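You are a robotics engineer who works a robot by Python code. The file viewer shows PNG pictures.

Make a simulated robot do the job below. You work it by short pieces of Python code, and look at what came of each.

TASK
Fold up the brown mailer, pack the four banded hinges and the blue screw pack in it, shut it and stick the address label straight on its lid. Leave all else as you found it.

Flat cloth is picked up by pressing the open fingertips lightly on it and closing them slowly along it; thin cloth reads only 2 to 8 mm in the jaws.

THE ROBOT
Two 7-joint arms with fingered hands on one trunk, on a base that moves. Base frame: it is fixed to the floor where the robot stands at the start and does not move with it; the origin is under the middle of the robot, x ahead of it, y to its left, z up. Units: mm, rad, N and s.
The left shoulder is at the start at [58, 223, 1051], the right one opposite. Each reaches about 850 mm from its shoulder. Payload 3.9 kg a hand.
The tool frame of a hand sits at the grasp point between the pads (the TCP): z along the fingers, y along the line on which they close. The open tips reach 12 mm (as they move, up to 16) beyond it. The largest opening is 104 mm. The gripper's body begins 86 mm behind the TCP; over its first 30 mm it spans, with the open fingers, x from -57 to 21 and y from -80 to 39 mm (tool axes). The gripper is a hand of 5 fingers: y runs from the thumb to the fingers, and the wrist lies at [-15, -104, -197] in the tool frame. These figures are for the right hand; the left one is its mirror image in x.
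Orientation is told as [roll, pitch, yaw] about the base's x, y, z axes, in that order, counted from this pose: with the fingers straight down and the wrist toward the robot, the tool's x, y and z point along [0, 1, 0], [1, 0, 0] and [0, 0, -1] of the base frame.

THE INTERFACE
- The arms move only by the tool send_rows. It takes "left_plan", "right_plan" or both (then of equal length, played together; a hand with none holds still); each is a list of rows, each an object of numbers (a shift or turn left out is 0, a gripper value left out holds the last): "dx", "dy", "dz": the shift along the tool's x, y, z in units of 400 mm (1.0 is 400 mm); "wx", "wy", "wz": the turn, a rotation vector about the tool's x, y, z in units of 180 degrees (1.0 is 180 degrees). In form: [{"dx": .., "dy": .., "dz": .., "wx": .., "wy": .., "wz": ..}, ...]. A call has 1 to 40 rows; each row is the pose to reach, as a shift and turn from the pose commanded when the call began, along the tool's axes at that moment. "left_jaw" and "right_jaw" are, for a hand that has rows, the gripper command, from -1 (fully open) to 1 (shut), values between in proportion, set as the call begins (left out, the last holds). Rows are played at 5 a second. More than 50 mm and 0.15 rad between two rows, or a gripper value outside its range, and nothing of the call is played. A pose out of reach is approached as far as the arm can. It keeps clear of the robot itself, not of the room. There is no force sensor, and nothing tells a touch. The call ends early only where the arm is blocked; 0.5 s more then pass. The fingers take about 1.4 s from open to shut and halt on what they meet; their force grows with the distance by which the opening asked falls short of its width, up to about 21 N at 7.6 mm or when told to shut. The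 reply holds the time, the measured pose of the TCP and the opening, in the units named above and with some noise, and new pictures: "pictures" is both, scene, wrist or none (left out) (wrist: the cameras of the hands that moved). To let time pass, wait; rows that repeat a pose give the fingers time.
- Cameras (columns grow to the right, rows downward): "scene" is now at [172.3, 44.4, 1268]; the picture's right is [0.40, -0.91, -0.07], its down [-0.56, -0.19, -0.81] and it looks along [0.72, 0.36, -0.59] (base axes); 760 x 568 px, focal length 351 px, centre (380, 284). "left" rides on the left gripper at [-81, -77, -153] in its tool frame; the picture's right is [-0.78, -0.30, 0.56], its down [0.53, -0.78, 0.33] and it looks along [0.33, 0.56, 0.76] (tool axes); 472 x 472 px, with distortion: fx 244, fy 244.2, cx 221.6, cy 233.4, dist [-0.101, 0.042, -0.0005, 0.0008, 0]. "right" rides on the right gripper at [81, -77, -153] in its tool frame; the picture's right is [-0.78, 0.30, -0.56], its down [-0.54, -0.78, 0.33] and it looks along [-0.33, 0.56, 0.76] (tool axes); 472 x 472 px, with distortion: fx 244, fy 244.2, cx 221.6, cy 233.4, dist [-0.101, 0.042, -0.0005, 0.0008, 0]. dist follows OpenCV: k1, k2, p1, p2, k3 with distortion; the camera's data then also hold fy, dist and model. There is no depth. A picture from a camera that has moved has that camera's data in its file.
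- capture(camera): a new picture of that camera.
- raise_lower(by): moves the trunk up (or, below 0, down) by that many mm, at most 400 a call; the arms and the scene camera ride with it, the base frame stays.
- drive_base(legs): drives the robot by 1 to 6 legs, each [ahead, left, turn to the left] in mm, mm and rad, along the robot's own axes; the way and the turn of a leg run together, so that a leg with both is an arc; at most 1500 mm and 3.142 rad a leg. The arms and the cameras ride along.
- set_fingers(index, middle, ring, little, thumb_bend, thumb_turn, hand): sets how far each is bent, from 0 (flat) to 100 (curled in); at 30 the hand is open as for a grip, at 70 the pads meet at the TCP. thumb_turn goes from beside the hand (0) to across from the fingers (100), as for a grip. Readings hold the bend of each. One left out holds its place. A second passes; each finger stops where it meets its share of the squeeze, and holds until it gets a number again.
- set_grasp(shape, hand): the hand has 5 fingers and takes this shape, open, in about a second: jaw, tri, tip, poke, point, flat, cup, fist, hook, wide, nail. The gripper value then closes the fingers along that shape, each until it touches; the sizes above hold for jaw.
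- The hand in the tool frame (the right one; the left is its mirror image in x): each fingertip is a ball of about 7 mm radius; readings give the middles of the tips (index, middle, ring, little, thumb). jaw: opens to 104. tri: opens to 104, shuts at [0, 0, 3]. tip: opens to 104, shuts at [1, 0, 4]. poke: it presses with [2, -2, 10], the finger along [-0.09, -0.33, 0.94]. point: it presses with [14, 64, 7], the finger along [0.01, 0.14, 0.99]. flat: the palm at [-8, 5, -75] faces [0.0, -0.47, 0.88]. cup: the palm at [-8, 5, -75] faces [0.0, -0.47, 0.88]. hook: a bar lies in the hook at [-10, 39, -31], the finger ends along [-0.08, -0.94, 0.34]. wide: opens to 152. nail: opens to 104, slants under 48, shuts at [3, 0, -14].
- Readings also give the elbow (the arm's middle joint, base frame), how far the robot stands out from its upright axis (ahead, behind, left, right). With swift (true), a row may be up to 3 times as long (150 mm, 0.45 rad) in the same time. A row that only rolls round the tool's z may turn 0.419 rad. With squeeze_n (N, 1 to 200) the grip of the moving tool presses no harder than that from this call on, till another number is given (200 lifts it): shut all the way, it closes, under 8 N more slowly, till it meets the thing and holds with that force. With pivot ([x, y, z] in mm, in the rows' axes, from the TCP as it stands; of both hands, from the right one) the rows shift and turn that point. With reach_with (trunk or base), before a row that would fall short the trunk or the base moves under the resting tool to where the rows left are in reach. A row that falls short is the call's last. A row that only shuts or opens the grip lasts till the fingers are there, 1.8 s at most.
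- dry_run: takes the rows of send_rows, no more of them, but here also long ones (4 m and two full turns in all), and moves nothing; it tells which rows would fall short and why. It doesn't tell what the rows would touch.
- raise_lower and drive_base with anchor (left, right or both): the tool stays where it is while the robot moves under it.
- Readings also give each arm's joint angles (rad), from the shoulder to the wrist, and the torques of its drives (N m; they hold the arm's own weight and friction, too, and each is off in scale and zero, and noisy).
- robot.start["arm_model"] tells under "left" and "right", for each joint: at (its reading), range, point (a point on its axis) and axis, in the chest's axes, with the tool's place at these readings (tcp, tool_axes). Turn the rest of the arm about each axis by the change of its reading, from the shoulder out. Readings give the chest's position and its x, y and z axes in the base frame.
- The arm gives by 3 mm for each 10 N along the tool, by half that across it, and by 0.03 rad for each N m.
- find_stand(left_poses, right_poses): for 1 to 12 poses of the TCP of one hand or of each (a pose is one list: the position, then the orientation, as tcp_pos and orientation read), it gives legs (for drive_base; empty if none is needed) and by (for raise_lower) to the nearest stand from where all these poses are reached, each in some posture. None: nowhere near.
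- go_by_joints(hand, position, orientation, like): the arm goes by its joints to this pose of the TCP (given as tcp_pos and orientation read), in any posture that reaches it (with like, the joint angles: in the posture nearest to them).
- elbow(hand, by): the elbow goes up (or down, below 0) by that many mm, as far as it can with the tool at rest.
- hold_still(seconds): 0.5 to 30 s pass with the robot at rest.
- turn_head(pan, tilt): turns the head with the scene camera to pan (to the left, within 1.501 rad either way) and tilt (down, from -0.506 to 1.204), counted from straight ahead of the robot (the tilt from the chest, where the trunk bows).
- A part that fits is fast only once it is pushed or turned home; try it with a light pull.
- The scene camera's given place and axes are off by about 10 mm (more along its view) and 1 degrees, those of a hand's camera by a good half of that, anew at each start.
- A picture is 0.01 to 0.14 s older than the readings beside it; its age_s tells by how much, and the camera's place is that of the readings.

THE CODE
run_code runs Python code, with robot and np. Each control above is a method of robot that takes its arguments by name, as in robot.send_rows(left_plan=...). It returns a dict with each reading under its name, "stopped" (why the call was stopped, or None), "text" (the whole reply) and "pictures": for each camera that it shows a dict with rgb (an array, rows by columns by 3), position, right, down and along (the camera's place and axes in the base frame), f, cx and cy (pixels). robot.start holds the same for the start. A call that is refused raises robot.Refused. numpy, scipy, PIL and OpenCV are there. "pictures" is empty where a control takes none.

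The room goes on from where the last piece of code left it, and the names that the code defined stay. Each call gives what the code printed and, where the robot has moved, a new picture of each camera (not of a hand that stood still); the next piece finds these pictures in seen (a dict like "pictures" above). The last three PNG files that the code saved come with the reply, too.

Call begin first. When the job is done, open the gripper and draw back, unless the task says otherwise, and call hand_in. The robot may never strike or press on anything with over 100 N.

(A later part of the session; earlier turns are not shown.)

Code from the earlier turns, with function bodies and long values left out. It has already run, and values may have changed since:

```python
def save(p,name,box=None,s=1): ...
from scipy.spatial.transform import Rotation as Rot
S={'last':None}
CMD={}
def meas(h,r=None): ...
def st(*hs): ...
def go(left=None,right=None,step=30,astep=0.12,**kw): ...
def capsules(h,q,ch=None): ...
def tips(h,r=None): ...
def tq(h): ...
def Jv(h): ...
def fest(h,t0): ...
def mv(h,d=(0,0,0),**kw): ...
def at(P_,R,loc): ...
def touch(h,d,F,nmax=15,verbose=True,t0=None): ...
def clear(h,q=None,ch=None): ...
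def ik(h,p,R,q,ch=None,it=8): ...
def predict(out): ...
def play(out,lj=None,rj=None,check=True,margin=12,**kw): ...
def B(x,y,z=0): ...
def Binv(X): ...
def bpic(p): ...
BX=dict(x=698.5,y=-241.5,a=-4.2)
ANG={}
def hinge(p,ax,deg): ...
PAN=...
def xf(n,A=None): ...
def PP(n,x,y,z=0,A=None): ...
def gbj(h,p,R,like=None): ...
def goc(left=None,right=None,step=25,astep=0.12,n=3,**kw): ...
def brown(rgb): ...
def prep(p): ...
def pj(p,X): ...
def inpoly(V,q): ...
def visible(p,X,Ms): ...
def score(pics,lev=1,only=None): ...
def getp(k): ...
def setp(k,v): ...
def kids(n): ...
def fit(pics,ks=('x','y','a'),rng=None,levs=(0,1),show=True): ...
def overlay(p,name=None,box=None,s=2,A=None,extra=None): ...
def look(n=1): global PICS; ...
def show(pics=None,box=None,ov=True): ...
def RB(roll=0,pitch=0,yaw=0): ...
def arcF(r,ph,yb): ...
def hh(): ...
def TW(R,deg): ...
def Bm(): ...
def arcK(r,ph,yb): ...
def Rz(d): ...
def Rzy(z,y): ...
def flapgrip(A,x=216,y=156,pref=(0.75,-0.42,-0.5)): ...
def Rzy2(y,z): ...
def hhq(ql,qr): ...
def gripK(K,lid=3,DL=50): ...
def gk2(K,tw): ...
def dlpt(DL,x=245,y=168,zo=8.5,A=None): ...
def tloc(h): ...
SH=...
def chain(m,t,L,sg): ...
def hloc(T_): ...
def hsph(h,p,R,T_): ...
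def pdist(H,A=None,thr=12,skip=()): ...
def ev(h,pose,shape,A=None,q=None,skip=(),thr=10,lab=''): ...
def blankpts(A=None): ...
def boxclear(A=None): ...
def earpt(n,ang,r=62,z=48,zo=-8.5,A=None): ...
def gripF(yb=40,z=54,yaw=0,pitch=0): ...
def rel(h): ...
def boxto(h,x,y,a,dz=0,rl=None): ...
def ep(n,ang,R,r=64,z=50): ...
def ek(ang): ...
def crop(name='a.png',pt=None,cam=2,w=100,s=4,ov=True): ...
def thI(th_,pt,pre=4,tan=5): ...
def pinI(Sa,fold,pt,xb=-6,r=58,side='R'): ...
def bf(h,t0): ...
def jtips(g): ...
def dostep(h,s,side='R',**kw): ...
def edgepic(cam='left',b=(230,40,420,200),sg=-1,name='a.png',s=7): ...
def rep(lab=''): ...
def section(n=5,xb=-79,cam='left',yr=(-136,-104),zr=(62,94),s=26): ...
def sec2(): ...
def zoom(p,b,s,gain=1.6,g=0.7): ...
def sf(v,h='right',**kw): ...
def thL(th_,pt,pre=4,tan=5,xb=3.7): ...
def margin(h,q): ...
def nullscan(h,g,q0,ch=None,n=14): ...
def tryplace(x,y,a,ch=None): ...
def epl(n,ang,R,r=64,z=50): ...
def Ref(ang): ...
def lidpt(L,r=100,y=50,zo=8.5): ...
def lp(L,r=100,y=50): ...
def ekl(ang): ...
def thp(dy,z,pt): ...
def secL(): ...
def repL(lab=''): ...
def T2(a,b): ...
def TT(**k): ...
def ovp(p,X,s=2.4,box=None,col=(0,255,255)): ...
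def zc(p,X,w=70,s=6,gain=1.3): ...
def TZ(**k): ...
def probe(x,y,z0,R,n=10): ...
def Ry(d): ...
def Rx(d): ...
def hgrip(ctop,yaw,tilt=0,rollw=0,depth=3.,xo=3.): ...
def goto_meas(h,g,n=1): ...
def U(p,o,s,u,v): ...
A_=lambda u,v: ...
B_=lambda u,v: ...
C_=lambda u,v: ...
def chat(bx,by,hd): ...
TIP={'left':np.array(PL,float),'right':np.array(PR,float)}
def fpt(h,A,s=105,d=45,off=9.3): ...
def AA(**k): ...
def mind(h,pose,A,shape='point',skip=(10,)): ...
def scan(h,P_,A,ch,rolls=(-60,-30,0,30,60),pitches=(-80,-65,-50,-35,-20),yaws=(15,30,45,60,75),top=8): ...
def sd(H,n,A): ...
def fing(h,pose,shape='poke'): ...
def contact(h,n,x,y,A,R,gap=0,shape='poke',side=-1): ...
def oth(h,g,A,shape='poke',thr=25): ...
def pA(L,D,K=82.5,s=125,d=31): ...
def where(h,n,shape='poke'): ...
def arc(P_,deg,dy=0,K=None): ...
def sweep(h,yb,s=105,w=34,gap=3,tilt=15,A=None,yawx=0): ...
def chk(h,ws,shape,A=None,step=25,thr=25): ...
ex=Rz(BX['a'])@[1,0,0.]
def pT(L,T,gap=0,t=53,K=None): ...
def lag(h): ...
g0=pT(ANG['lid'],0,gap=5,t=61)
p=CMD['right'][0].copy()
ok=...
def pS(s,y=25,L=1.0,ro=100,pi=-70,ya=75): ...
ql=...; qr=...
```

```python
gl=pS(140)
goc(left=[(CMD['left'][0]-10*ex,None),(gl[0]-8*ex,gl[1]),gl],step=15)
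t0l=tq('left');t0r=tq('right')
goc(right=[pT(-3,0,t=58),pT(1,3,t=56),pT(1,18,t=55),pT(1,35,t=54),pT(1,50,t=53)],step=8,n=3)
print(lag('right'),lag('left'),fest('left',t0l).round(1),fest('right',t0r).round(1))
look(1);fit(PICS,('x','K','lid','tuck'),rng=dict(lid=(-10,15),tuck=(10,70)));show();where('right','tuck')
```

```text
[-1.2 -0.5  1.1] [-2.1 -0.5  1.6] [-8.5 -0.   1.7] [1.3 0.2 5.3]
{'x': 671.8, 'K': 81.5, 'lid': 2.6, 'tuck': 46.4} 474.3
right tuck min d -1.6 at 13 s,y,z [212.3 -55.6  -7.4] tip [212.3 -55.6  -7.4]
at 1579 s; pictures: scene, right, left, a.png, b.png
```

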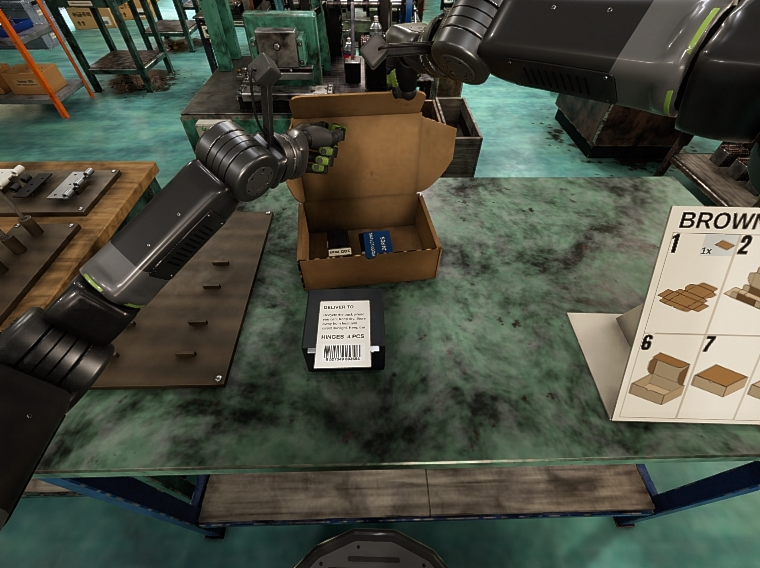

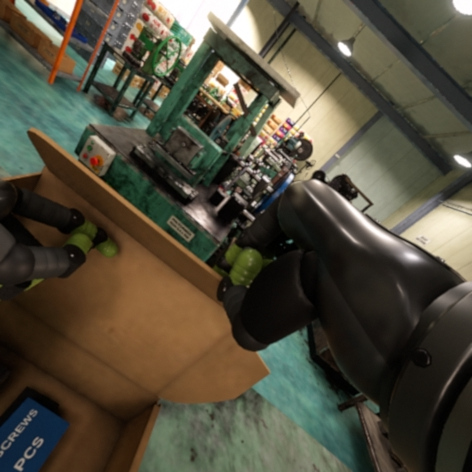

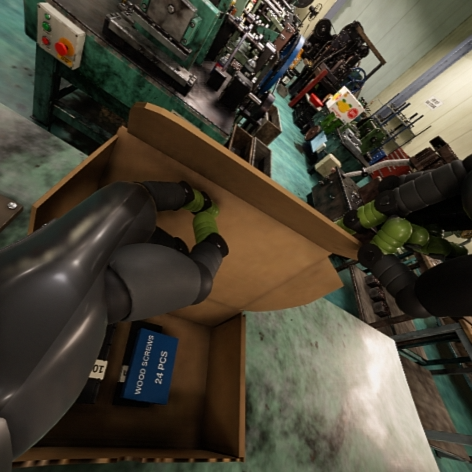

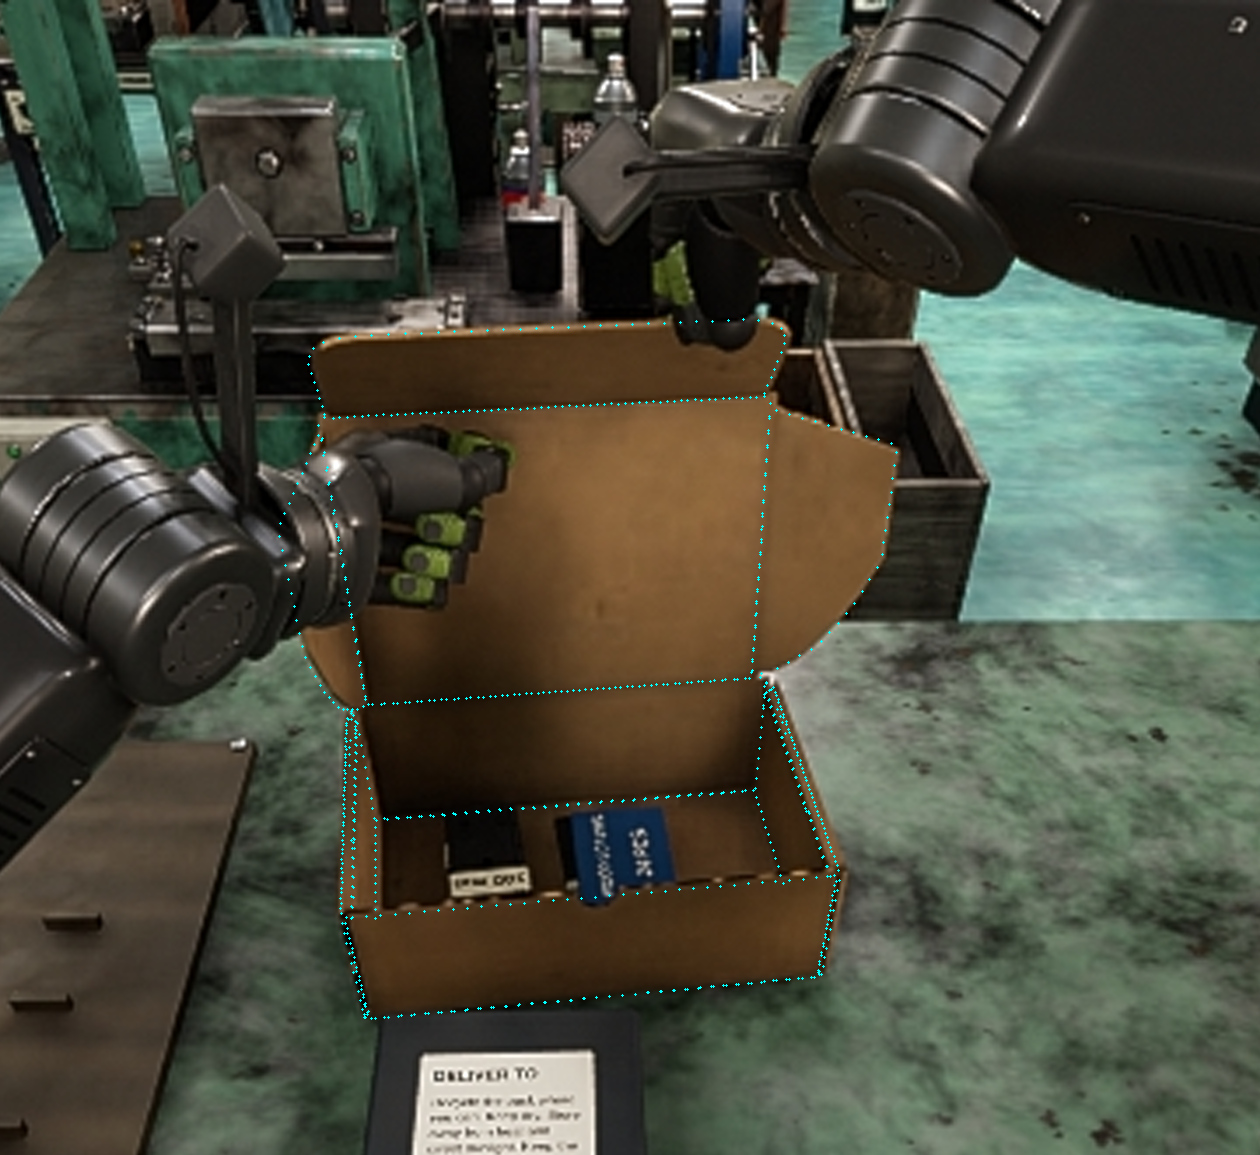

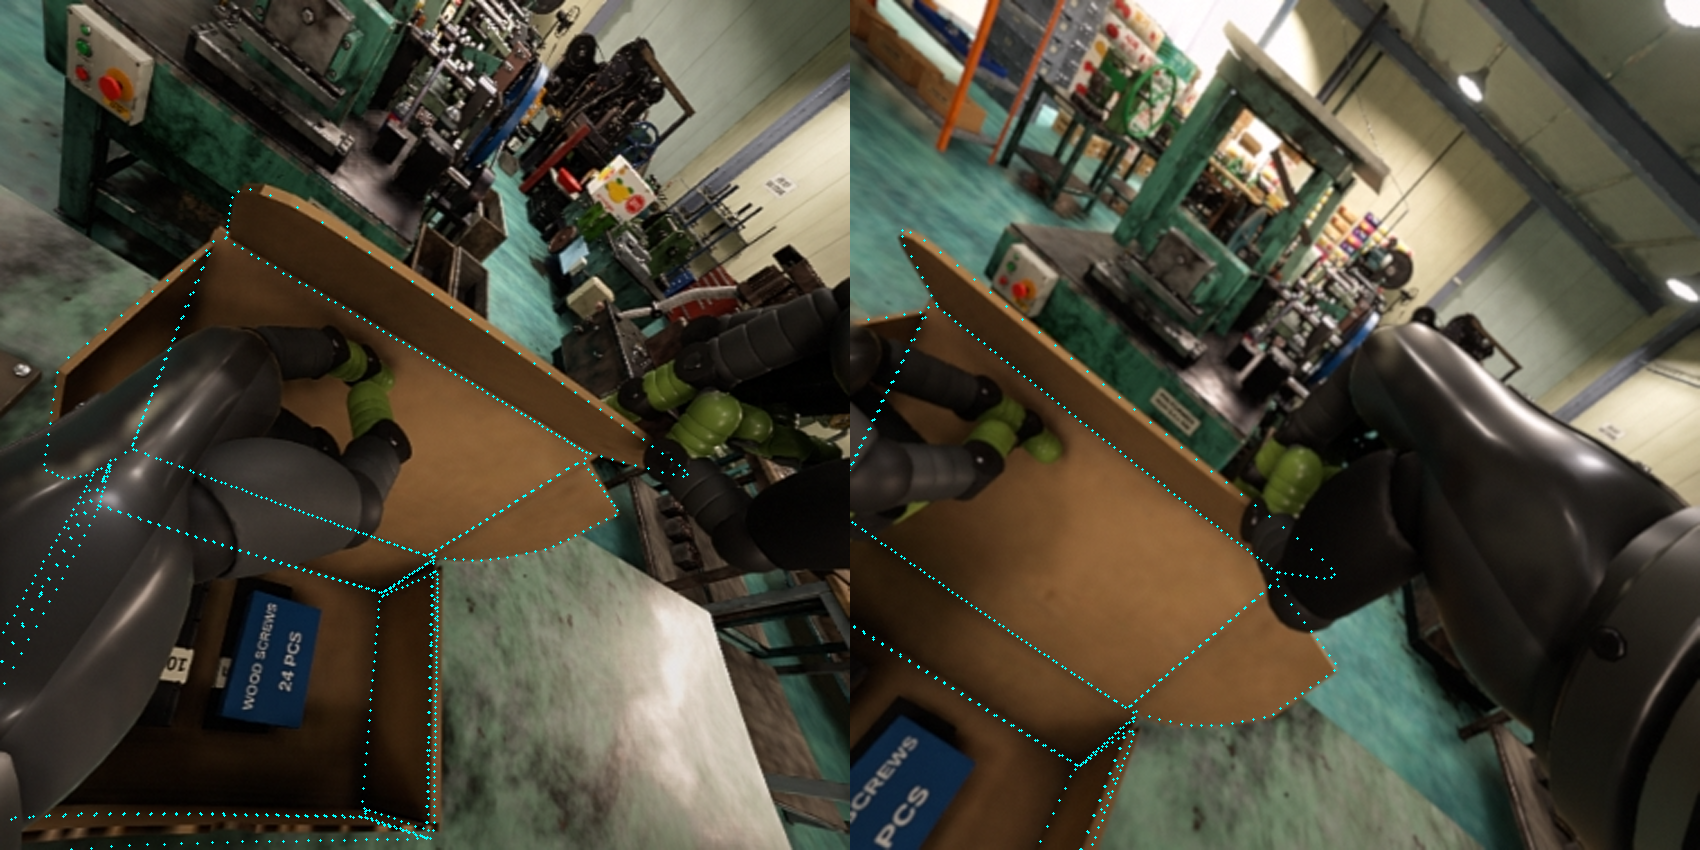

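```python
goc(right=[pT(1.5,62),pT(1.5,72)],step=8,n=3)
goc(left=[pS(122,L=1.5),pS(103,L=2),pS(88,L=2),pS(78,L=2)],right=[pT(1.5,80),pT(1.5,90),pT(1.5,100),pT(1.5,110)],step=8,n=3)
print(lag('right'),lag('left'),fest('left',t0l).round(1),fest('right',t0r).round(1))
look(1);fit(PICS,('x','K','lid','tuck'),rng=dict(lid=(-10,15),tuck=(70,130)));show();where('right','tuck')
```

```text
[-2.3  1.2  2.3] [-0.6 -0.6 -0.1] [-3.   1.1  0.6] [-3.9  0.8  6.6]
{'x': 672.0, 'K': 81.6, 'lid': -2.4, 'tuck': 117.4} 402.0
right tuck min d 10.0 at 13 s,y,z [221.6 -53.5 -19. ] tip [221.6 -53.5 -19. ]
at 1586 s; pictures: scene, right, left, a.png, b.png
```

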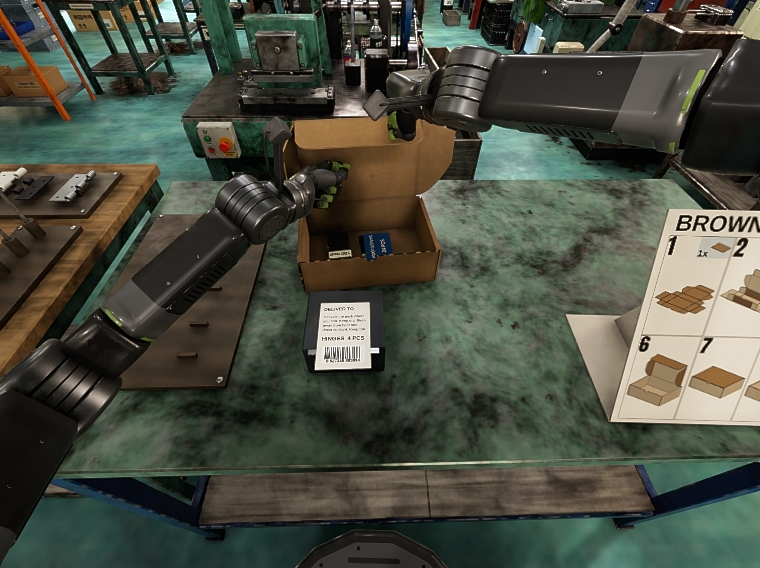

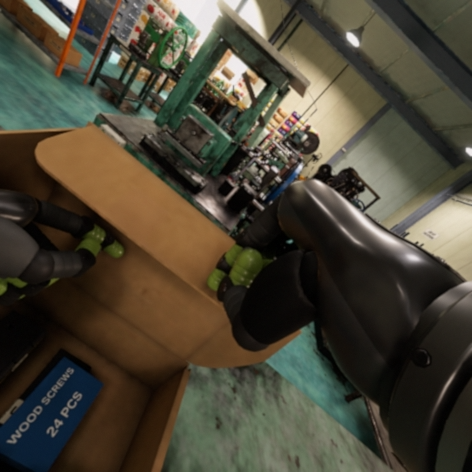

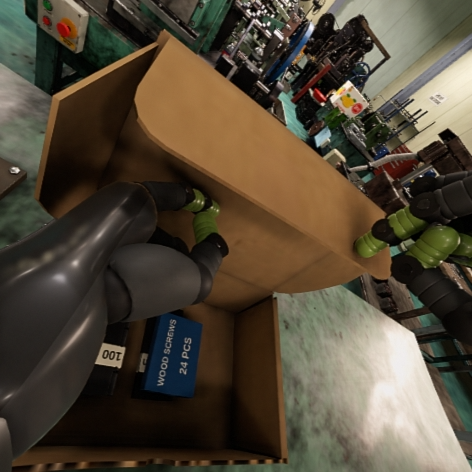

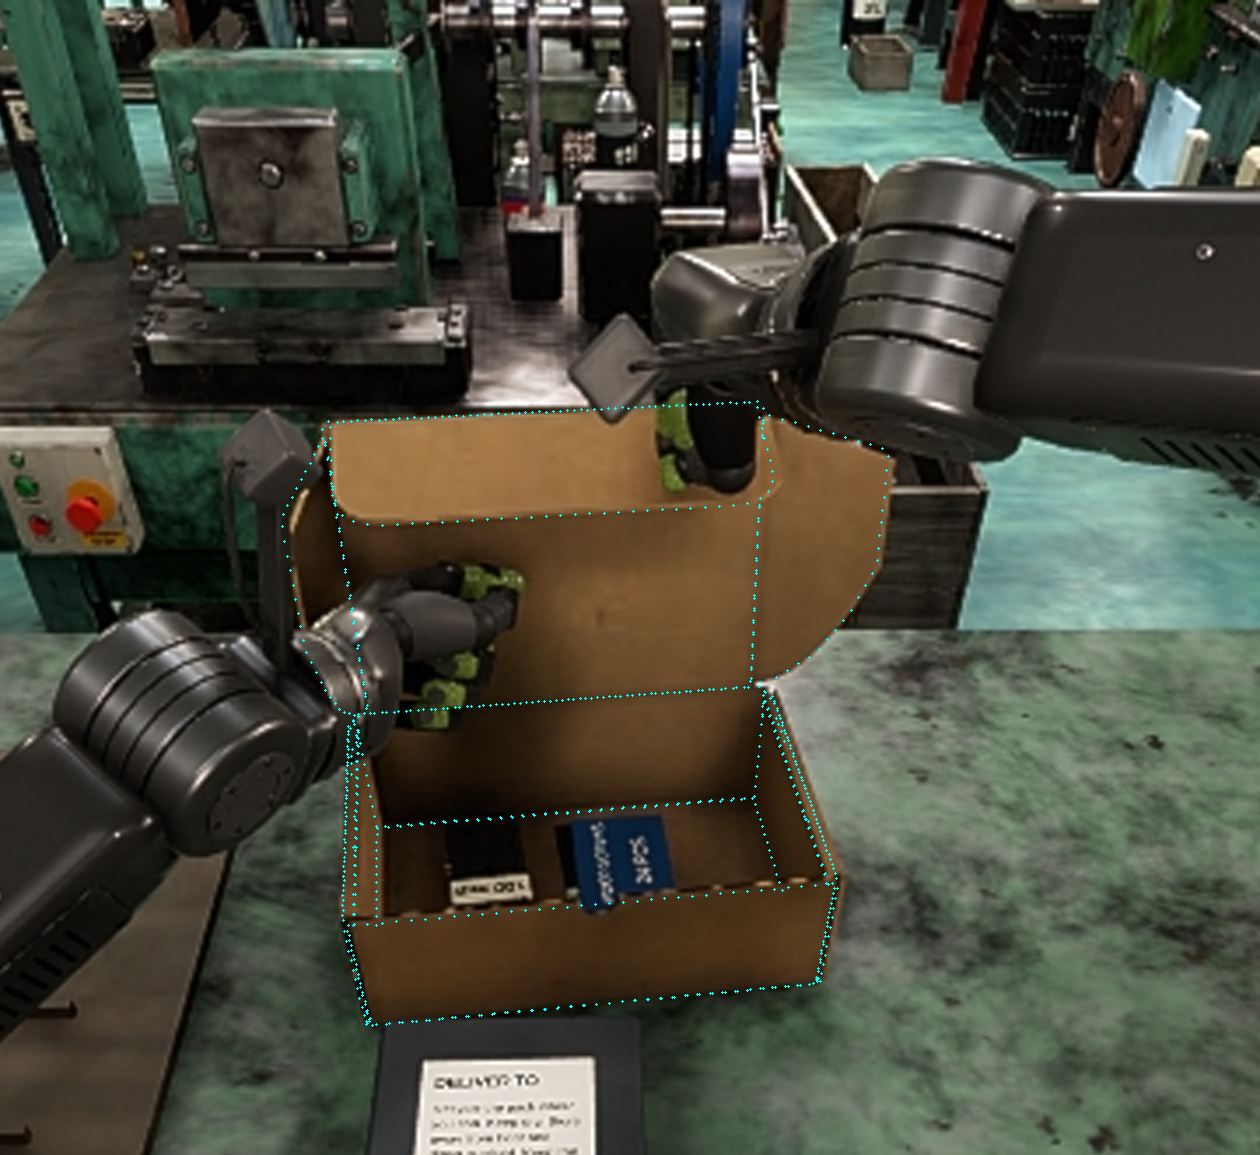

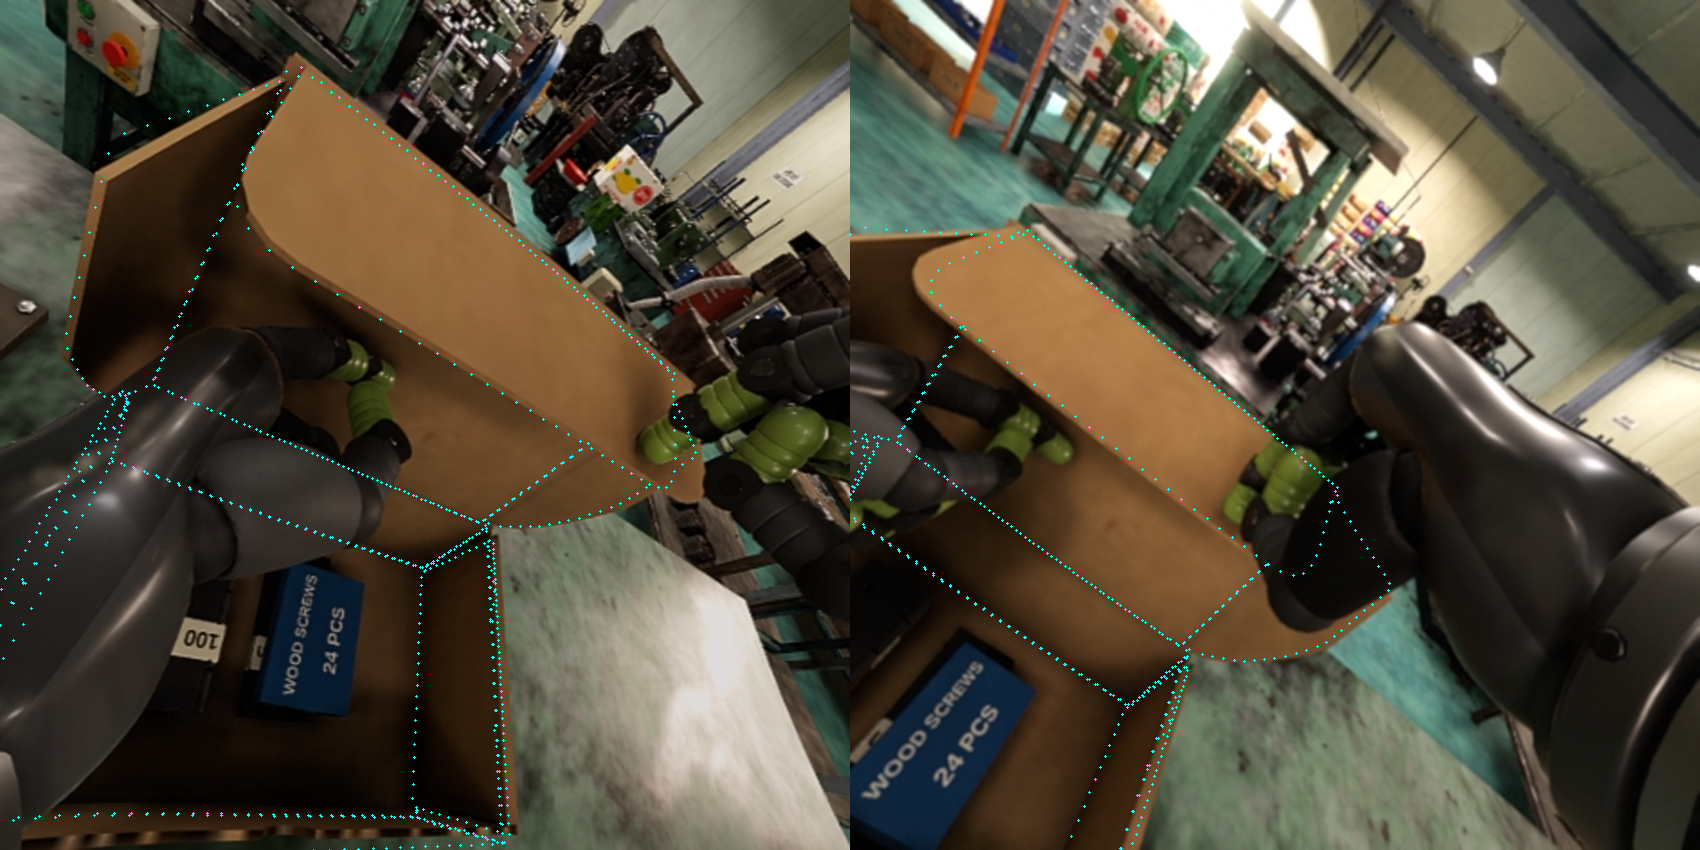

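```python
ANG['lid']=1.5;ANG['tuck']=107
goc(right=[pT(1.5,90),pT(1.5,70),pT(1.5,55),(pT(1.5,55)[0]+[-10,-20,40],None)],step=14)
goc(left=[(CMD['left'][0]-75*ex+[0,15,0],None),(np.array([620,110,1010.]),None)],right=[(np.array([720,-220,1130.]),None),(np.array([690,-270,1100.]),None)],step=22)
look(2);fit(PICS,('x','y','a','K','lid','DL','DR','tuck'),rng=dict(lid=(-15,10),tuck=(40,100)));show();st()
```

```text
{'x': 676.4, 'y': -91.5, 'a': 5.7, 'K': 82.2, 'lid': -3.6, 'DL': 72.9, 'DR': 1.8, 'tuck': 72.8} 617.6
left: p=[ 618.7  110.6 1011. ] rpy=[-69.8   9.6  24.4] err=[-1.3  0.6  1. ] rot=[-0.1  0.1  0.1] w=95.8 elbow=[217. 410. 997.]
    q [0.929, 1.066, -0.663, 1.881, 1.08, -0.702, 1.723] bend [29.0, 100.0, 100.0, 100.0, 99.0, 87.0]
right: p=[ 688.2 -268.2 1101. ] rpy=[ -0.1 -28.4  17.7] err=[-1.8  1.8  1. ] rot=[-0.1  0.1 -0.2] w=0.0 elbow=[ 259. -507. 1238.]
    q [2.251, 0.658, -2.066, 1.491, 1.312, -0.482, 0.796] bend [71.0, 93.0, 95.0, 96.0, 100.0, 100.0]
  t 1595.5 base (array([  7.66 , -86.598]), -0.05500000000000005) chest [  15.  -84. 1104.] [-219.0, 173.0]
at 1596 s; pictures: scene, right, left, a.png, b.png
```

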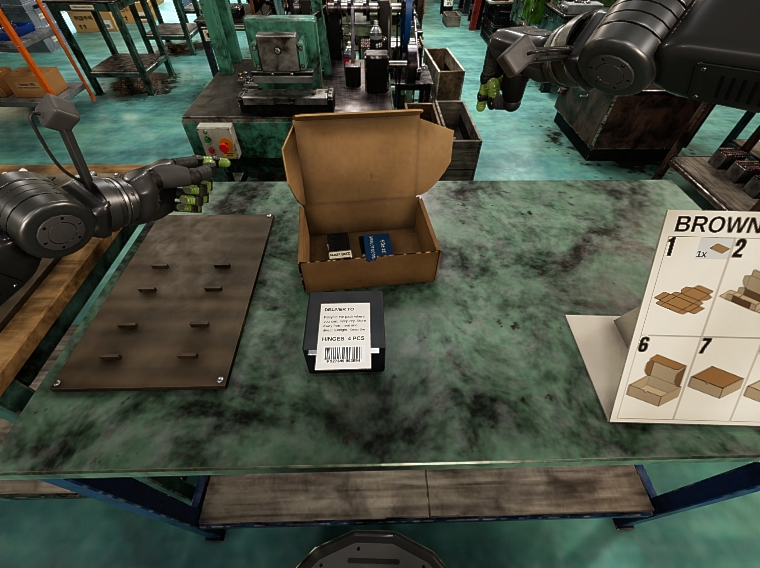

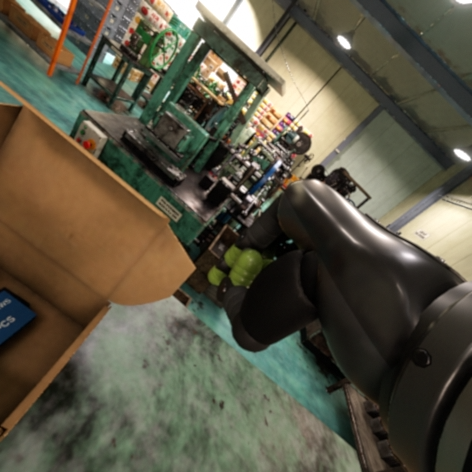

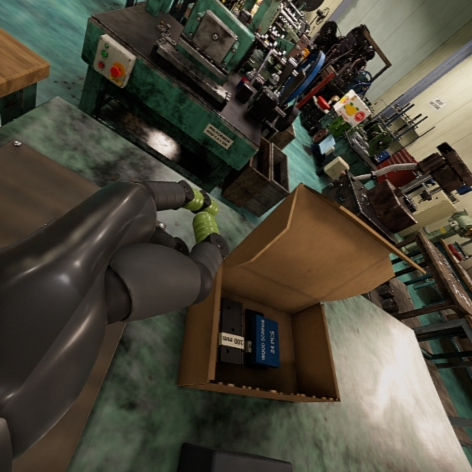

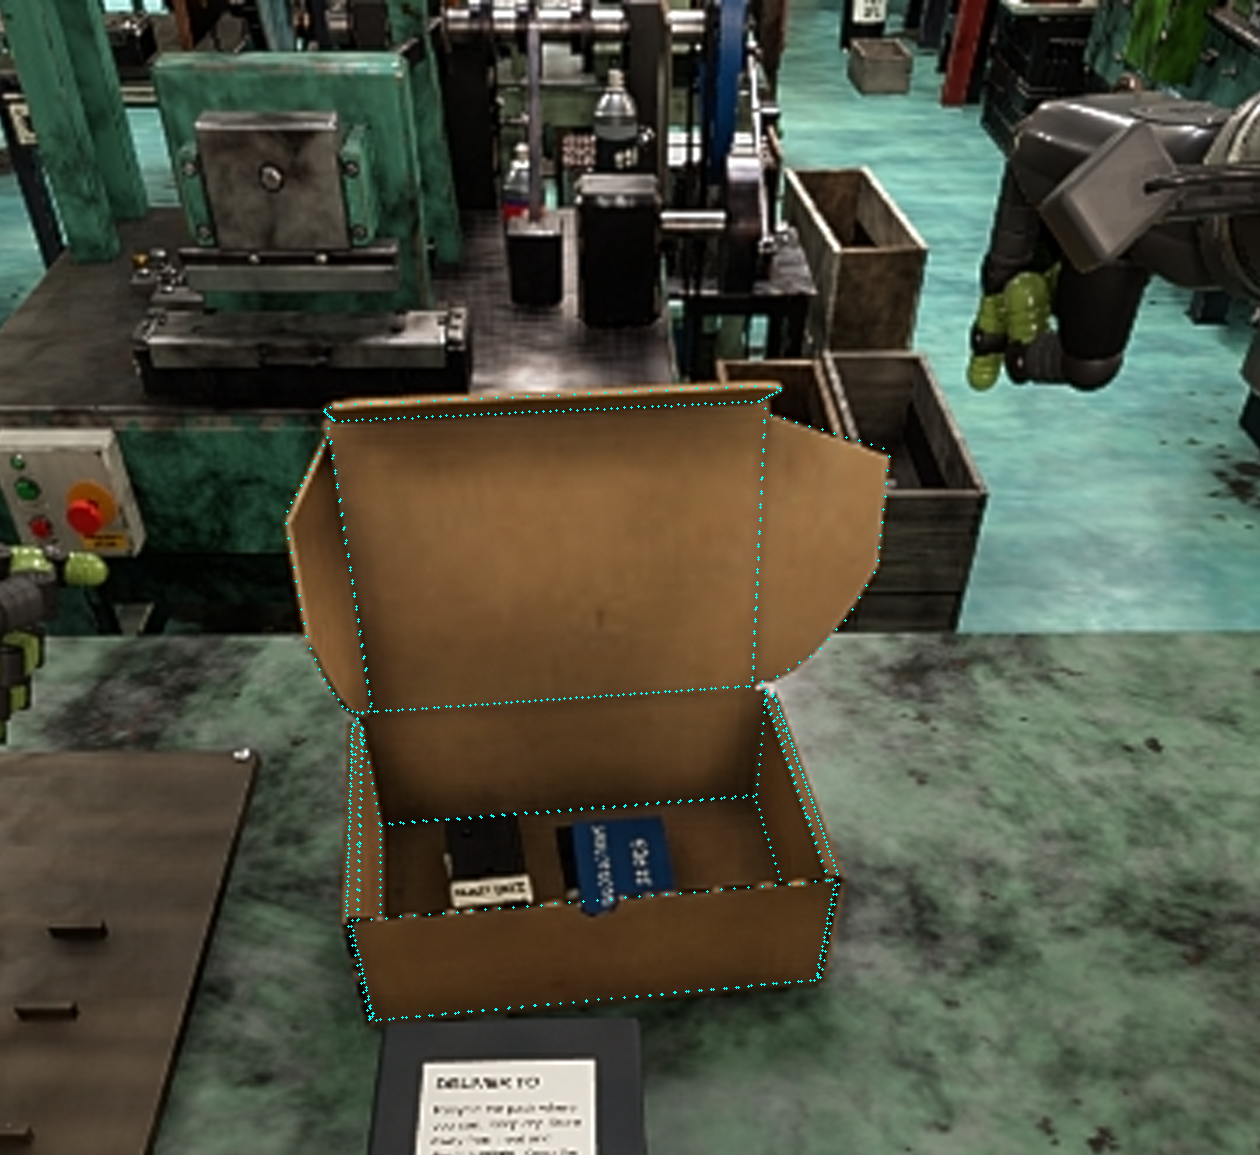

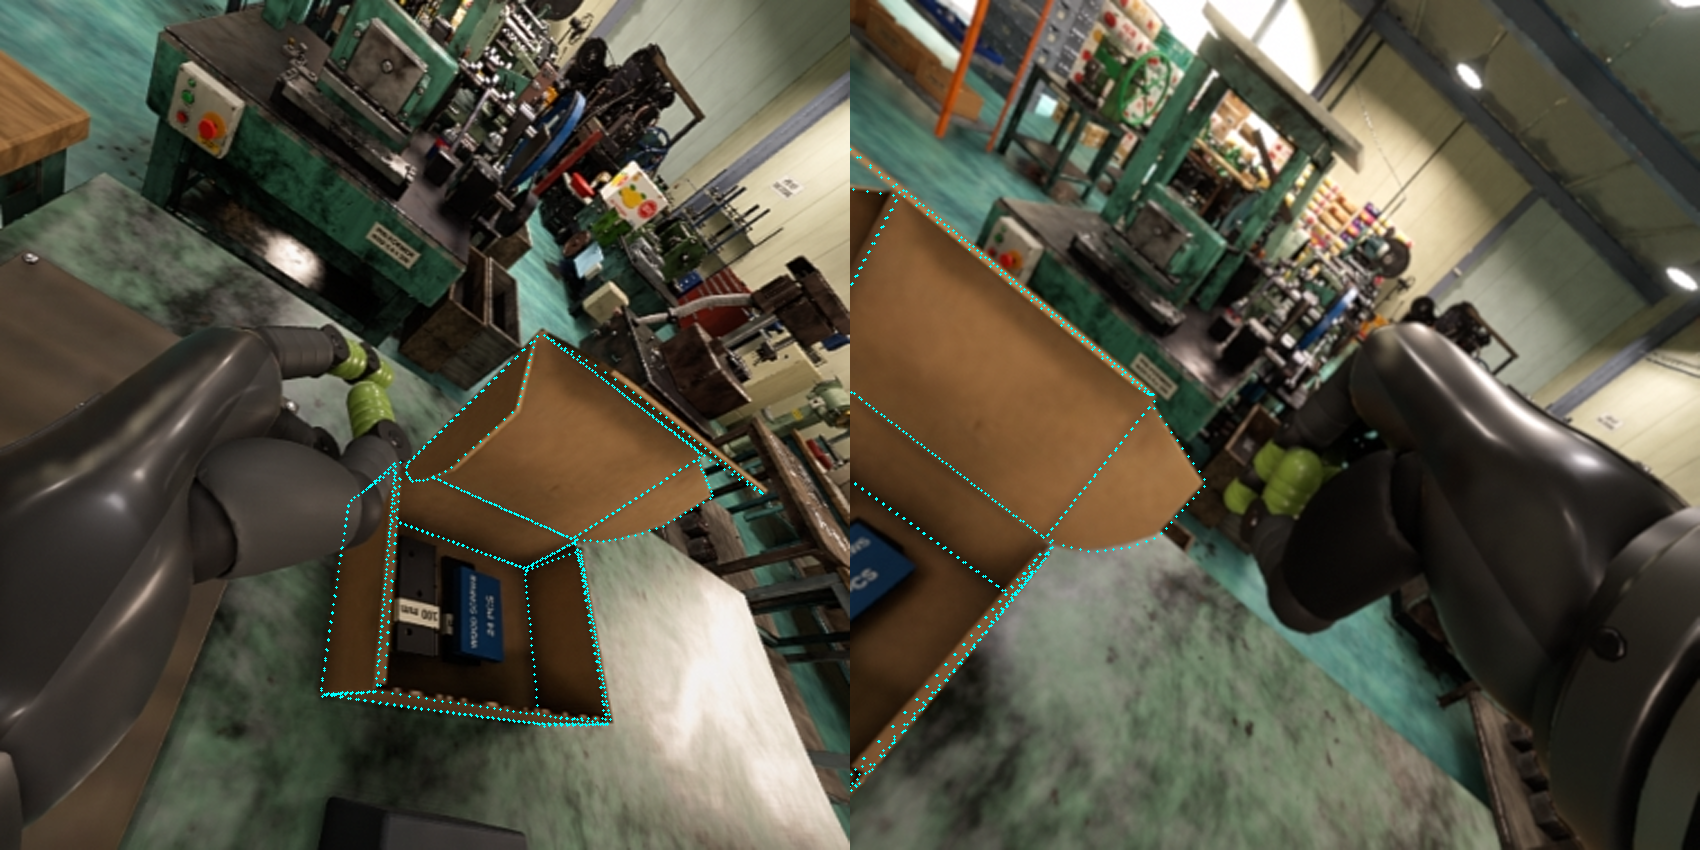

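```python
qr0=S['last']['right_joint angles'];out=[]
for ro in (0,30,60):
  for pi in (-25,-40,-55):
    for ya in (25,45,65):
        R=RB(0,pi,ya)@Rz(ro);q=qr0;res=[]
        for L,K in ((0,83),(22,87),(47,89)):
            A=AA(lid=L,K=K,DR=96,DL=96);g,off=contact('right','DR',159.5+108,-114-45,A,R);q,e=ik('right',*g,q,it=40);o=oth('right',g,A)
            res.append((min([v[0] for v in o[0].values()]+[25]),min([v[0] for k,v in o[1].items() if k!='DR']+[25]),off,clear('right',q).min(),round(e,2),round(q[5],1)))
        a=np.array(res);out.append((min(a[:,:2].min(),12)+min(a[:,3].min(),70)/7-a[:,2].max()/3-a[:,4].max()*100,ro,pi,ya,a.tolist()))
out.sort(key=lambda t:-t[0])
for o in out[:8]: print(o)
def corner(L,K,yb=99,s=105,ro=100,pi=-80,ya=90,follow=0.6,gap=0):
    A=AA(lid=L,K=K);R=Rot.from_rotvec(Rz(BX['a'])@[0,-1.,0]*np.radians((K+L-90)*follow)).as_matrix()@RB(0,pi,-ya)@Rz(-ro)
    return at(PP('lid',159.5+s,yb,-9.0-gap,A),R,TIP['left'])
for kw in [dict(),dict(ro=90,pi=-85),dict(ro=110,pi=-75),dict(ro=100,pi=-80,ya=100),dict(ro=100,pi=-80,ya=82)]:
    q=S['last']['left_joint angles'];print(kw)
    for L,K in ((-4,82),(22,87),(47,89)):
        g=corner(L,K,**kw);q,e=ik('left',*g,q,it=60);H=hsph('left',*g,SH['point']);Hl=(np.linalg.inv(xf('lid',AA(lid=L,K=K)))@np.c_[H[:,:3],np.ones(len(H))].T).T
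        Dm=[D for D in range(70,140,2) if sd(H[10:],'DL',AA(lid=L,K=K,DL=D)).min()>0 ];Dm=[D for D in Dm if D>=min([x for x in range(70,140,2) if all(y in Dm for y in range(x,140,2))]+[139])]
        print('  ',L,g[0].round(),round(e,3),q.round(1),clear('left',q),'D',Dm[:1],oth('left',g,AA(lid=L,K=K,DL=Dm[0] if Dm else 95),'point'))
```

```text
(np.float64(10.0), 60, -40, 45, [[14.0, 25.0, 9.0, 34.0, 0.0, -0.5], [10.0, 24.0, 8.5, 27.0, 0.0, -0.6], [10.0, 18.0, 9.0, 21.0, 0.0, -0.6]])
(np.float64(8.285714285714286), 60, -55, 45, [[18.0, 25.0, 9.0, -5.0, 0.0, -0.4], [13.0, 25.0, 8.5, -1.0, 0.0, -0.5], [13.0, 25.0, 9.0, -2.0, 0.0, -0.6]])
(np.float64(8.142857142857142), 60, -40, 65, [[13.0, 25.0, 9.0, 5.0, 0.0, -0.4], [11.0, 17.0, 8.5, 1.0, 0.0, -0.2], [11.0, 12.0, 9.0, 4.0, 0.0, 0.2]])
(np.float64(6.0), 30, -40, 25, [[11.0, 24.0, 9.0, 21.0, 0.0, -0.6], [7.0, 22.0, 8.5, 27.0, 0.0, -0.7], [6.0, 12.0, 9.0, 23.0, 0.0, -0.8]])
(np.float64(5.285714285714285), 30, -25, 25, [[5.0, 21.0, 9.0, 74.0, 0.0, -0.6], [2.0, 15.0, 9.0, 71.0, 0.0, -0.6], [1.0, 7.0, 9.0, 51.0, 0.0, -0.7]])
(np.float64(4.809523809523808), 60, -25, 65, [[5.0, 22.0, 9.0, 47.0, 0.0, -0.6], [4.0, 12.0, 9.5, 53.0, 0.0, -0.4], [3.0, 7.0, 10.0, 36.0, 0.0, -0.2]])
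(np.float64(4.714285714285714), 30, -55, 25, [[15.0, 25.0, 9.0, -9.0, 0.0, -0.6], [11.0, 25.0, 8.5, 5.0, 0.0, -0.7], [9.0, 19.0, 9.0, 6.0, 0.0, -0.7]])
(np.float64(3.428571428571429), 30, -55, 45, [[16.0, 25.0, 9.0, -32.0, 0.0, 0.0], [12.0, 25.0, 8.5, -32.0, 0.0, -0.1], [11.0, 17.0, 9.0, -32.0, 0.0, -0.1]])
{}
   -4 [725.  13. 983.] 0.0 [ 1.2  0.6 -0.8  1.2  1.7 -0.7  1. ] [562 185  93] D [88] ({'lid': (16, 14), 'DL': (1, 14)}, {'lid': (1, 10), 'DL': (1, 0)})
   22 [664.   7. 964.] 0.0 [ 0.9  0.7 -0.7  1.5  1.6 -0.4  0.8] [538 130  57] D [86] ({'lid': (13, 14), 'DL': (0, 14)}, {'lid': (1, 10), 'DL': (1, 0)})
   47 [625.   3. 925.] 0.0 [ 0.6  0.6 -0.4  1.6  1.9 -0.4  0.1] [528  88   5] D [86] ({'lid': (10, 14), 'eFL': (23, 3), 'SL': (18, 3), 'TL': (18, 3), 'IL': (23, 2), 'DL': (0, 14)}, {'lid': (1, 10), 'DL': (1, 0)})
{'ro': 90, 'pi': -85}
   -4 [725.  14. 972.] 0.001 [ 1.   0.5 -0.7  1.1  1.9 -0.6  0.6] [566 168  59] D [84] ({'lid': (17, 0), 'DL': (1, 14)}, {'lid': (0, 10), 'DL': (1, 0)})
   22 [668.   8. 954.] 0.0 [ 0.8  0.5 -0.5  1.4  2.  -0.5  0.2] [544 122  20] D [84] ({'lid': (16, 14), 'DL': (1, 14)}, {'lid': (1, 10), 'DL': (1, 0)})
   47 [631.   5. 916.] 0.001 [ 0.6  0.4 -0.2  1.4  2.1 -0.7 -0.4] [536  95 -28] D [84] ({'lid': (13, 14), 'eFL': (17, 2), 'SL': (11, 3), 'TL': (11, 3), 'IL': (14, 2), 'DL': (1, 1), 'table': (21, 6)}, {'lid': (1, 10), 'DL': (1, 0)})
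{'ro': 110, 'pi': -75}
   -4 [727.  11. 993.] 0.0 [ 1.3  0.6 -0.8  1.1  1.5 -0.9  1.2] [557 201 120] D [94] ({'lid': (13, 14), 'DL': (0, 14)}, {'lid': (0, 0), 'DL': (1, 0)})
   22 [663.   4. 975.] 0.0 [ 1.   0.7 -0.8  1.6  1.3 -0.6  1.3] [529 137  89] D [96] ({'lid': (9, 14), 'tuck': (23, 4), 'DL': (0, 14)}, {'lid': (1, 10), 'DL': (1, 0)})
   47 [621.   0. 935.] 0.0 [ 0.8  0.8 -0.8  1.7  1.1 -0.2  1.2] [519  85  59] D [98] ({'lid': (5, 14), 'tuck': (15, 4), 'SL': (25, 3), 'TL': (25, 3), 'DL': (0, 14)}, {'lid': (1, 10), 'DL': (1, 0)})
{'ro': 100, 'pi': -80, 'ya': 100}
   -4 [725.  25. 983.] 0.001 [ 1.2  0.5 -0.7  0.9  1.9 -1.   0.6] [579 210  99] D [74] ({'lid': (14, 14), 'DL': (1, 4)}, {'lid': (1, 10), 'DL': (3, 0)})
   22 [664.  18. 964.] 0.0 [ 0.9  0.6 -0.6  1.3  1.9 -0.7  0.4] [553 154  54] D [72] ({'lid': (12, 14), 'DL': (0, 4)}, {'lid': (1, 10), 'DL': (3, 0)})
   47 [625.  14. 925.] 0.0 [ 0.7  0.6 -0.4  1.5  2.  -0.6 -0. ] [542 110  21] D [72] ({'lid': (10, 14), 'DL': (2, 1)}, {'lid': (1, 10), 'DL': (3, 0)})
{'ro': 100, 'pi': -80, 'ya': 82}
   -4 [727.   5. 983.] 0.001 [ 1.1  0.6 -0.8  1.3  1.3 -0.6  1.4] [547 164  89] D [98] ({'lid': (15, 0), 'DL': (1, 14)}, {'lid': (-1, 0), 'DL': (-1, 0)})
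   22 [666.  -2. 964.] 0.0 [ 0.9  0.7 -0.7  1.6  1.  -0.3  1.4] [524 105  57] D [98] ({'lid': (14, 14), 'DL': (0, 14)}, {'lid': (-1, 0), 'DL': (-1, 0)})
   47 [626.  -5. 925.] 0.002 [ 0.7  0.7 -0.7  1.6  0.8  0.   1.3] [516  68  14] D [100] ({'lid': (10, 14), 'tuck': (23, 4), 'eFL': (14, 3), 'SL': (9, 3), 'TL': (9, 3), 'IL': (13, 3), 'DL': (0, 14)}, {'lid': (-1, 0), 'DL': (0, 0)})
at 1596 s; pictures: none, as the robot has not moved
```

```python
print(PAN)
look();
```

```text
{'base': (None, None, None, [(-81.5, -125), (81.5, -125), (81.5, 125), (-81.5, 125)]), 'F': ('base', (-81.5, 0), (0, 1, 0), [(-81.5, -123), (-159.5, -123), (-159.5, 123), (-81.5, 123)]), 'K': ('base', (81.5, 0), (0, -1, 0), [(81.5, -123), (159.5, -123), (159.5, 123), (81.5, 123)]), 'lid': ('K', (159.5, 0), (0, -1, 0), [(159.5, -114), (318, -114), (318, 114), (159.5, 114)]), 'tuck': ('lid', (318, 0), (0, -1, 0), [(318, -110), (372, -110), (385, -104), (390, -90), (390, 90), (385, 104), (372, 110), (318, 110)]), 'eFL': ('F', (0, 123), (1, 0, 0), [(-84, 123), (-84, 196), (-88, 199.5), (-143, 199.5), (-154, 175), (-157, 123)]), 'eKL': ('K', (0, 123), (1, 0, 0), [(84, 123), (84, 196), (88, 199.5), (141, 199.5), (154, 175), (157, 123)]), 'SL': ('base', (0, 125), (1, 0, 0), [(-83, 125), (-83, 203.5), (83, 203.5), (83, 125)]), 'TL': ('SL', (0, 203.5), (1, 0, 0), [(-79, 203.5), (-79, 209.5), (79, 209.5), (79, 203.5)]), 'IL': ('TL', (0, 209.5), (1, 0, 0), [(-79, 209.5), (-76, 286), (76, 286), (79, 209.5)]), 'DL': ('lid', (0, 114), (1, 0, 0), [(161, 114), (163, 126), (178, 152), (200, 170), (228, 184), (291, 184), (312, 114)]), 'eFR': ('F', (0, -123), (-1, 0, 0), [(-84, -123), (-84, -196), (-88, -199.5), (-143, -199.5), (-154, -175), (-157, -123)]), 'eKR': ('K', (0, -123), (-1, 0, 0), [(84, -123), (84, -196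), (88, -199.5), (141, -199.5), (154, -175), (157, -123)]), 'SR': ('base', (0, -125), (-1, 0, 0), [(-83, -125), (-83, -203.5), (83, -203.5), (83, -125)]), 'TR': ('SR', (0, -203.5), (-1, 0, 0), [(-79, -203.5), (-79, -209.5), (79, -209.5), (79, -203.5)]), 'IR': ('TR', (0, -209.5), (-1, 0, 0), [(-79, -209.5), (-76, -286), (76, -286), (79, -209.5)]), 'DR': ('lid', (0, -114), (-1, 0, 0), [(161, -114), (163, -126), (178, -152), (200, -170), (228, -184), (291, -184), (312, -114)])}
at 1596 s; pictures: none, as the robot has not moved
```

```python
fit(PICS,('x','y','a','K','lid','DL','DR','tuck'));show();save(PICS[0],'c.png',s=1.6)
```

```text
{'x': 676.4, 'y': -91.4, 'a': 5.6, 'K': 82.1, 'lid': -3.6, 'DL': 74.5, 'DR': 1.9, 'tuck': 72.7} 614.7
at 1596 s; pictures: a.png, b.png, c.png
```

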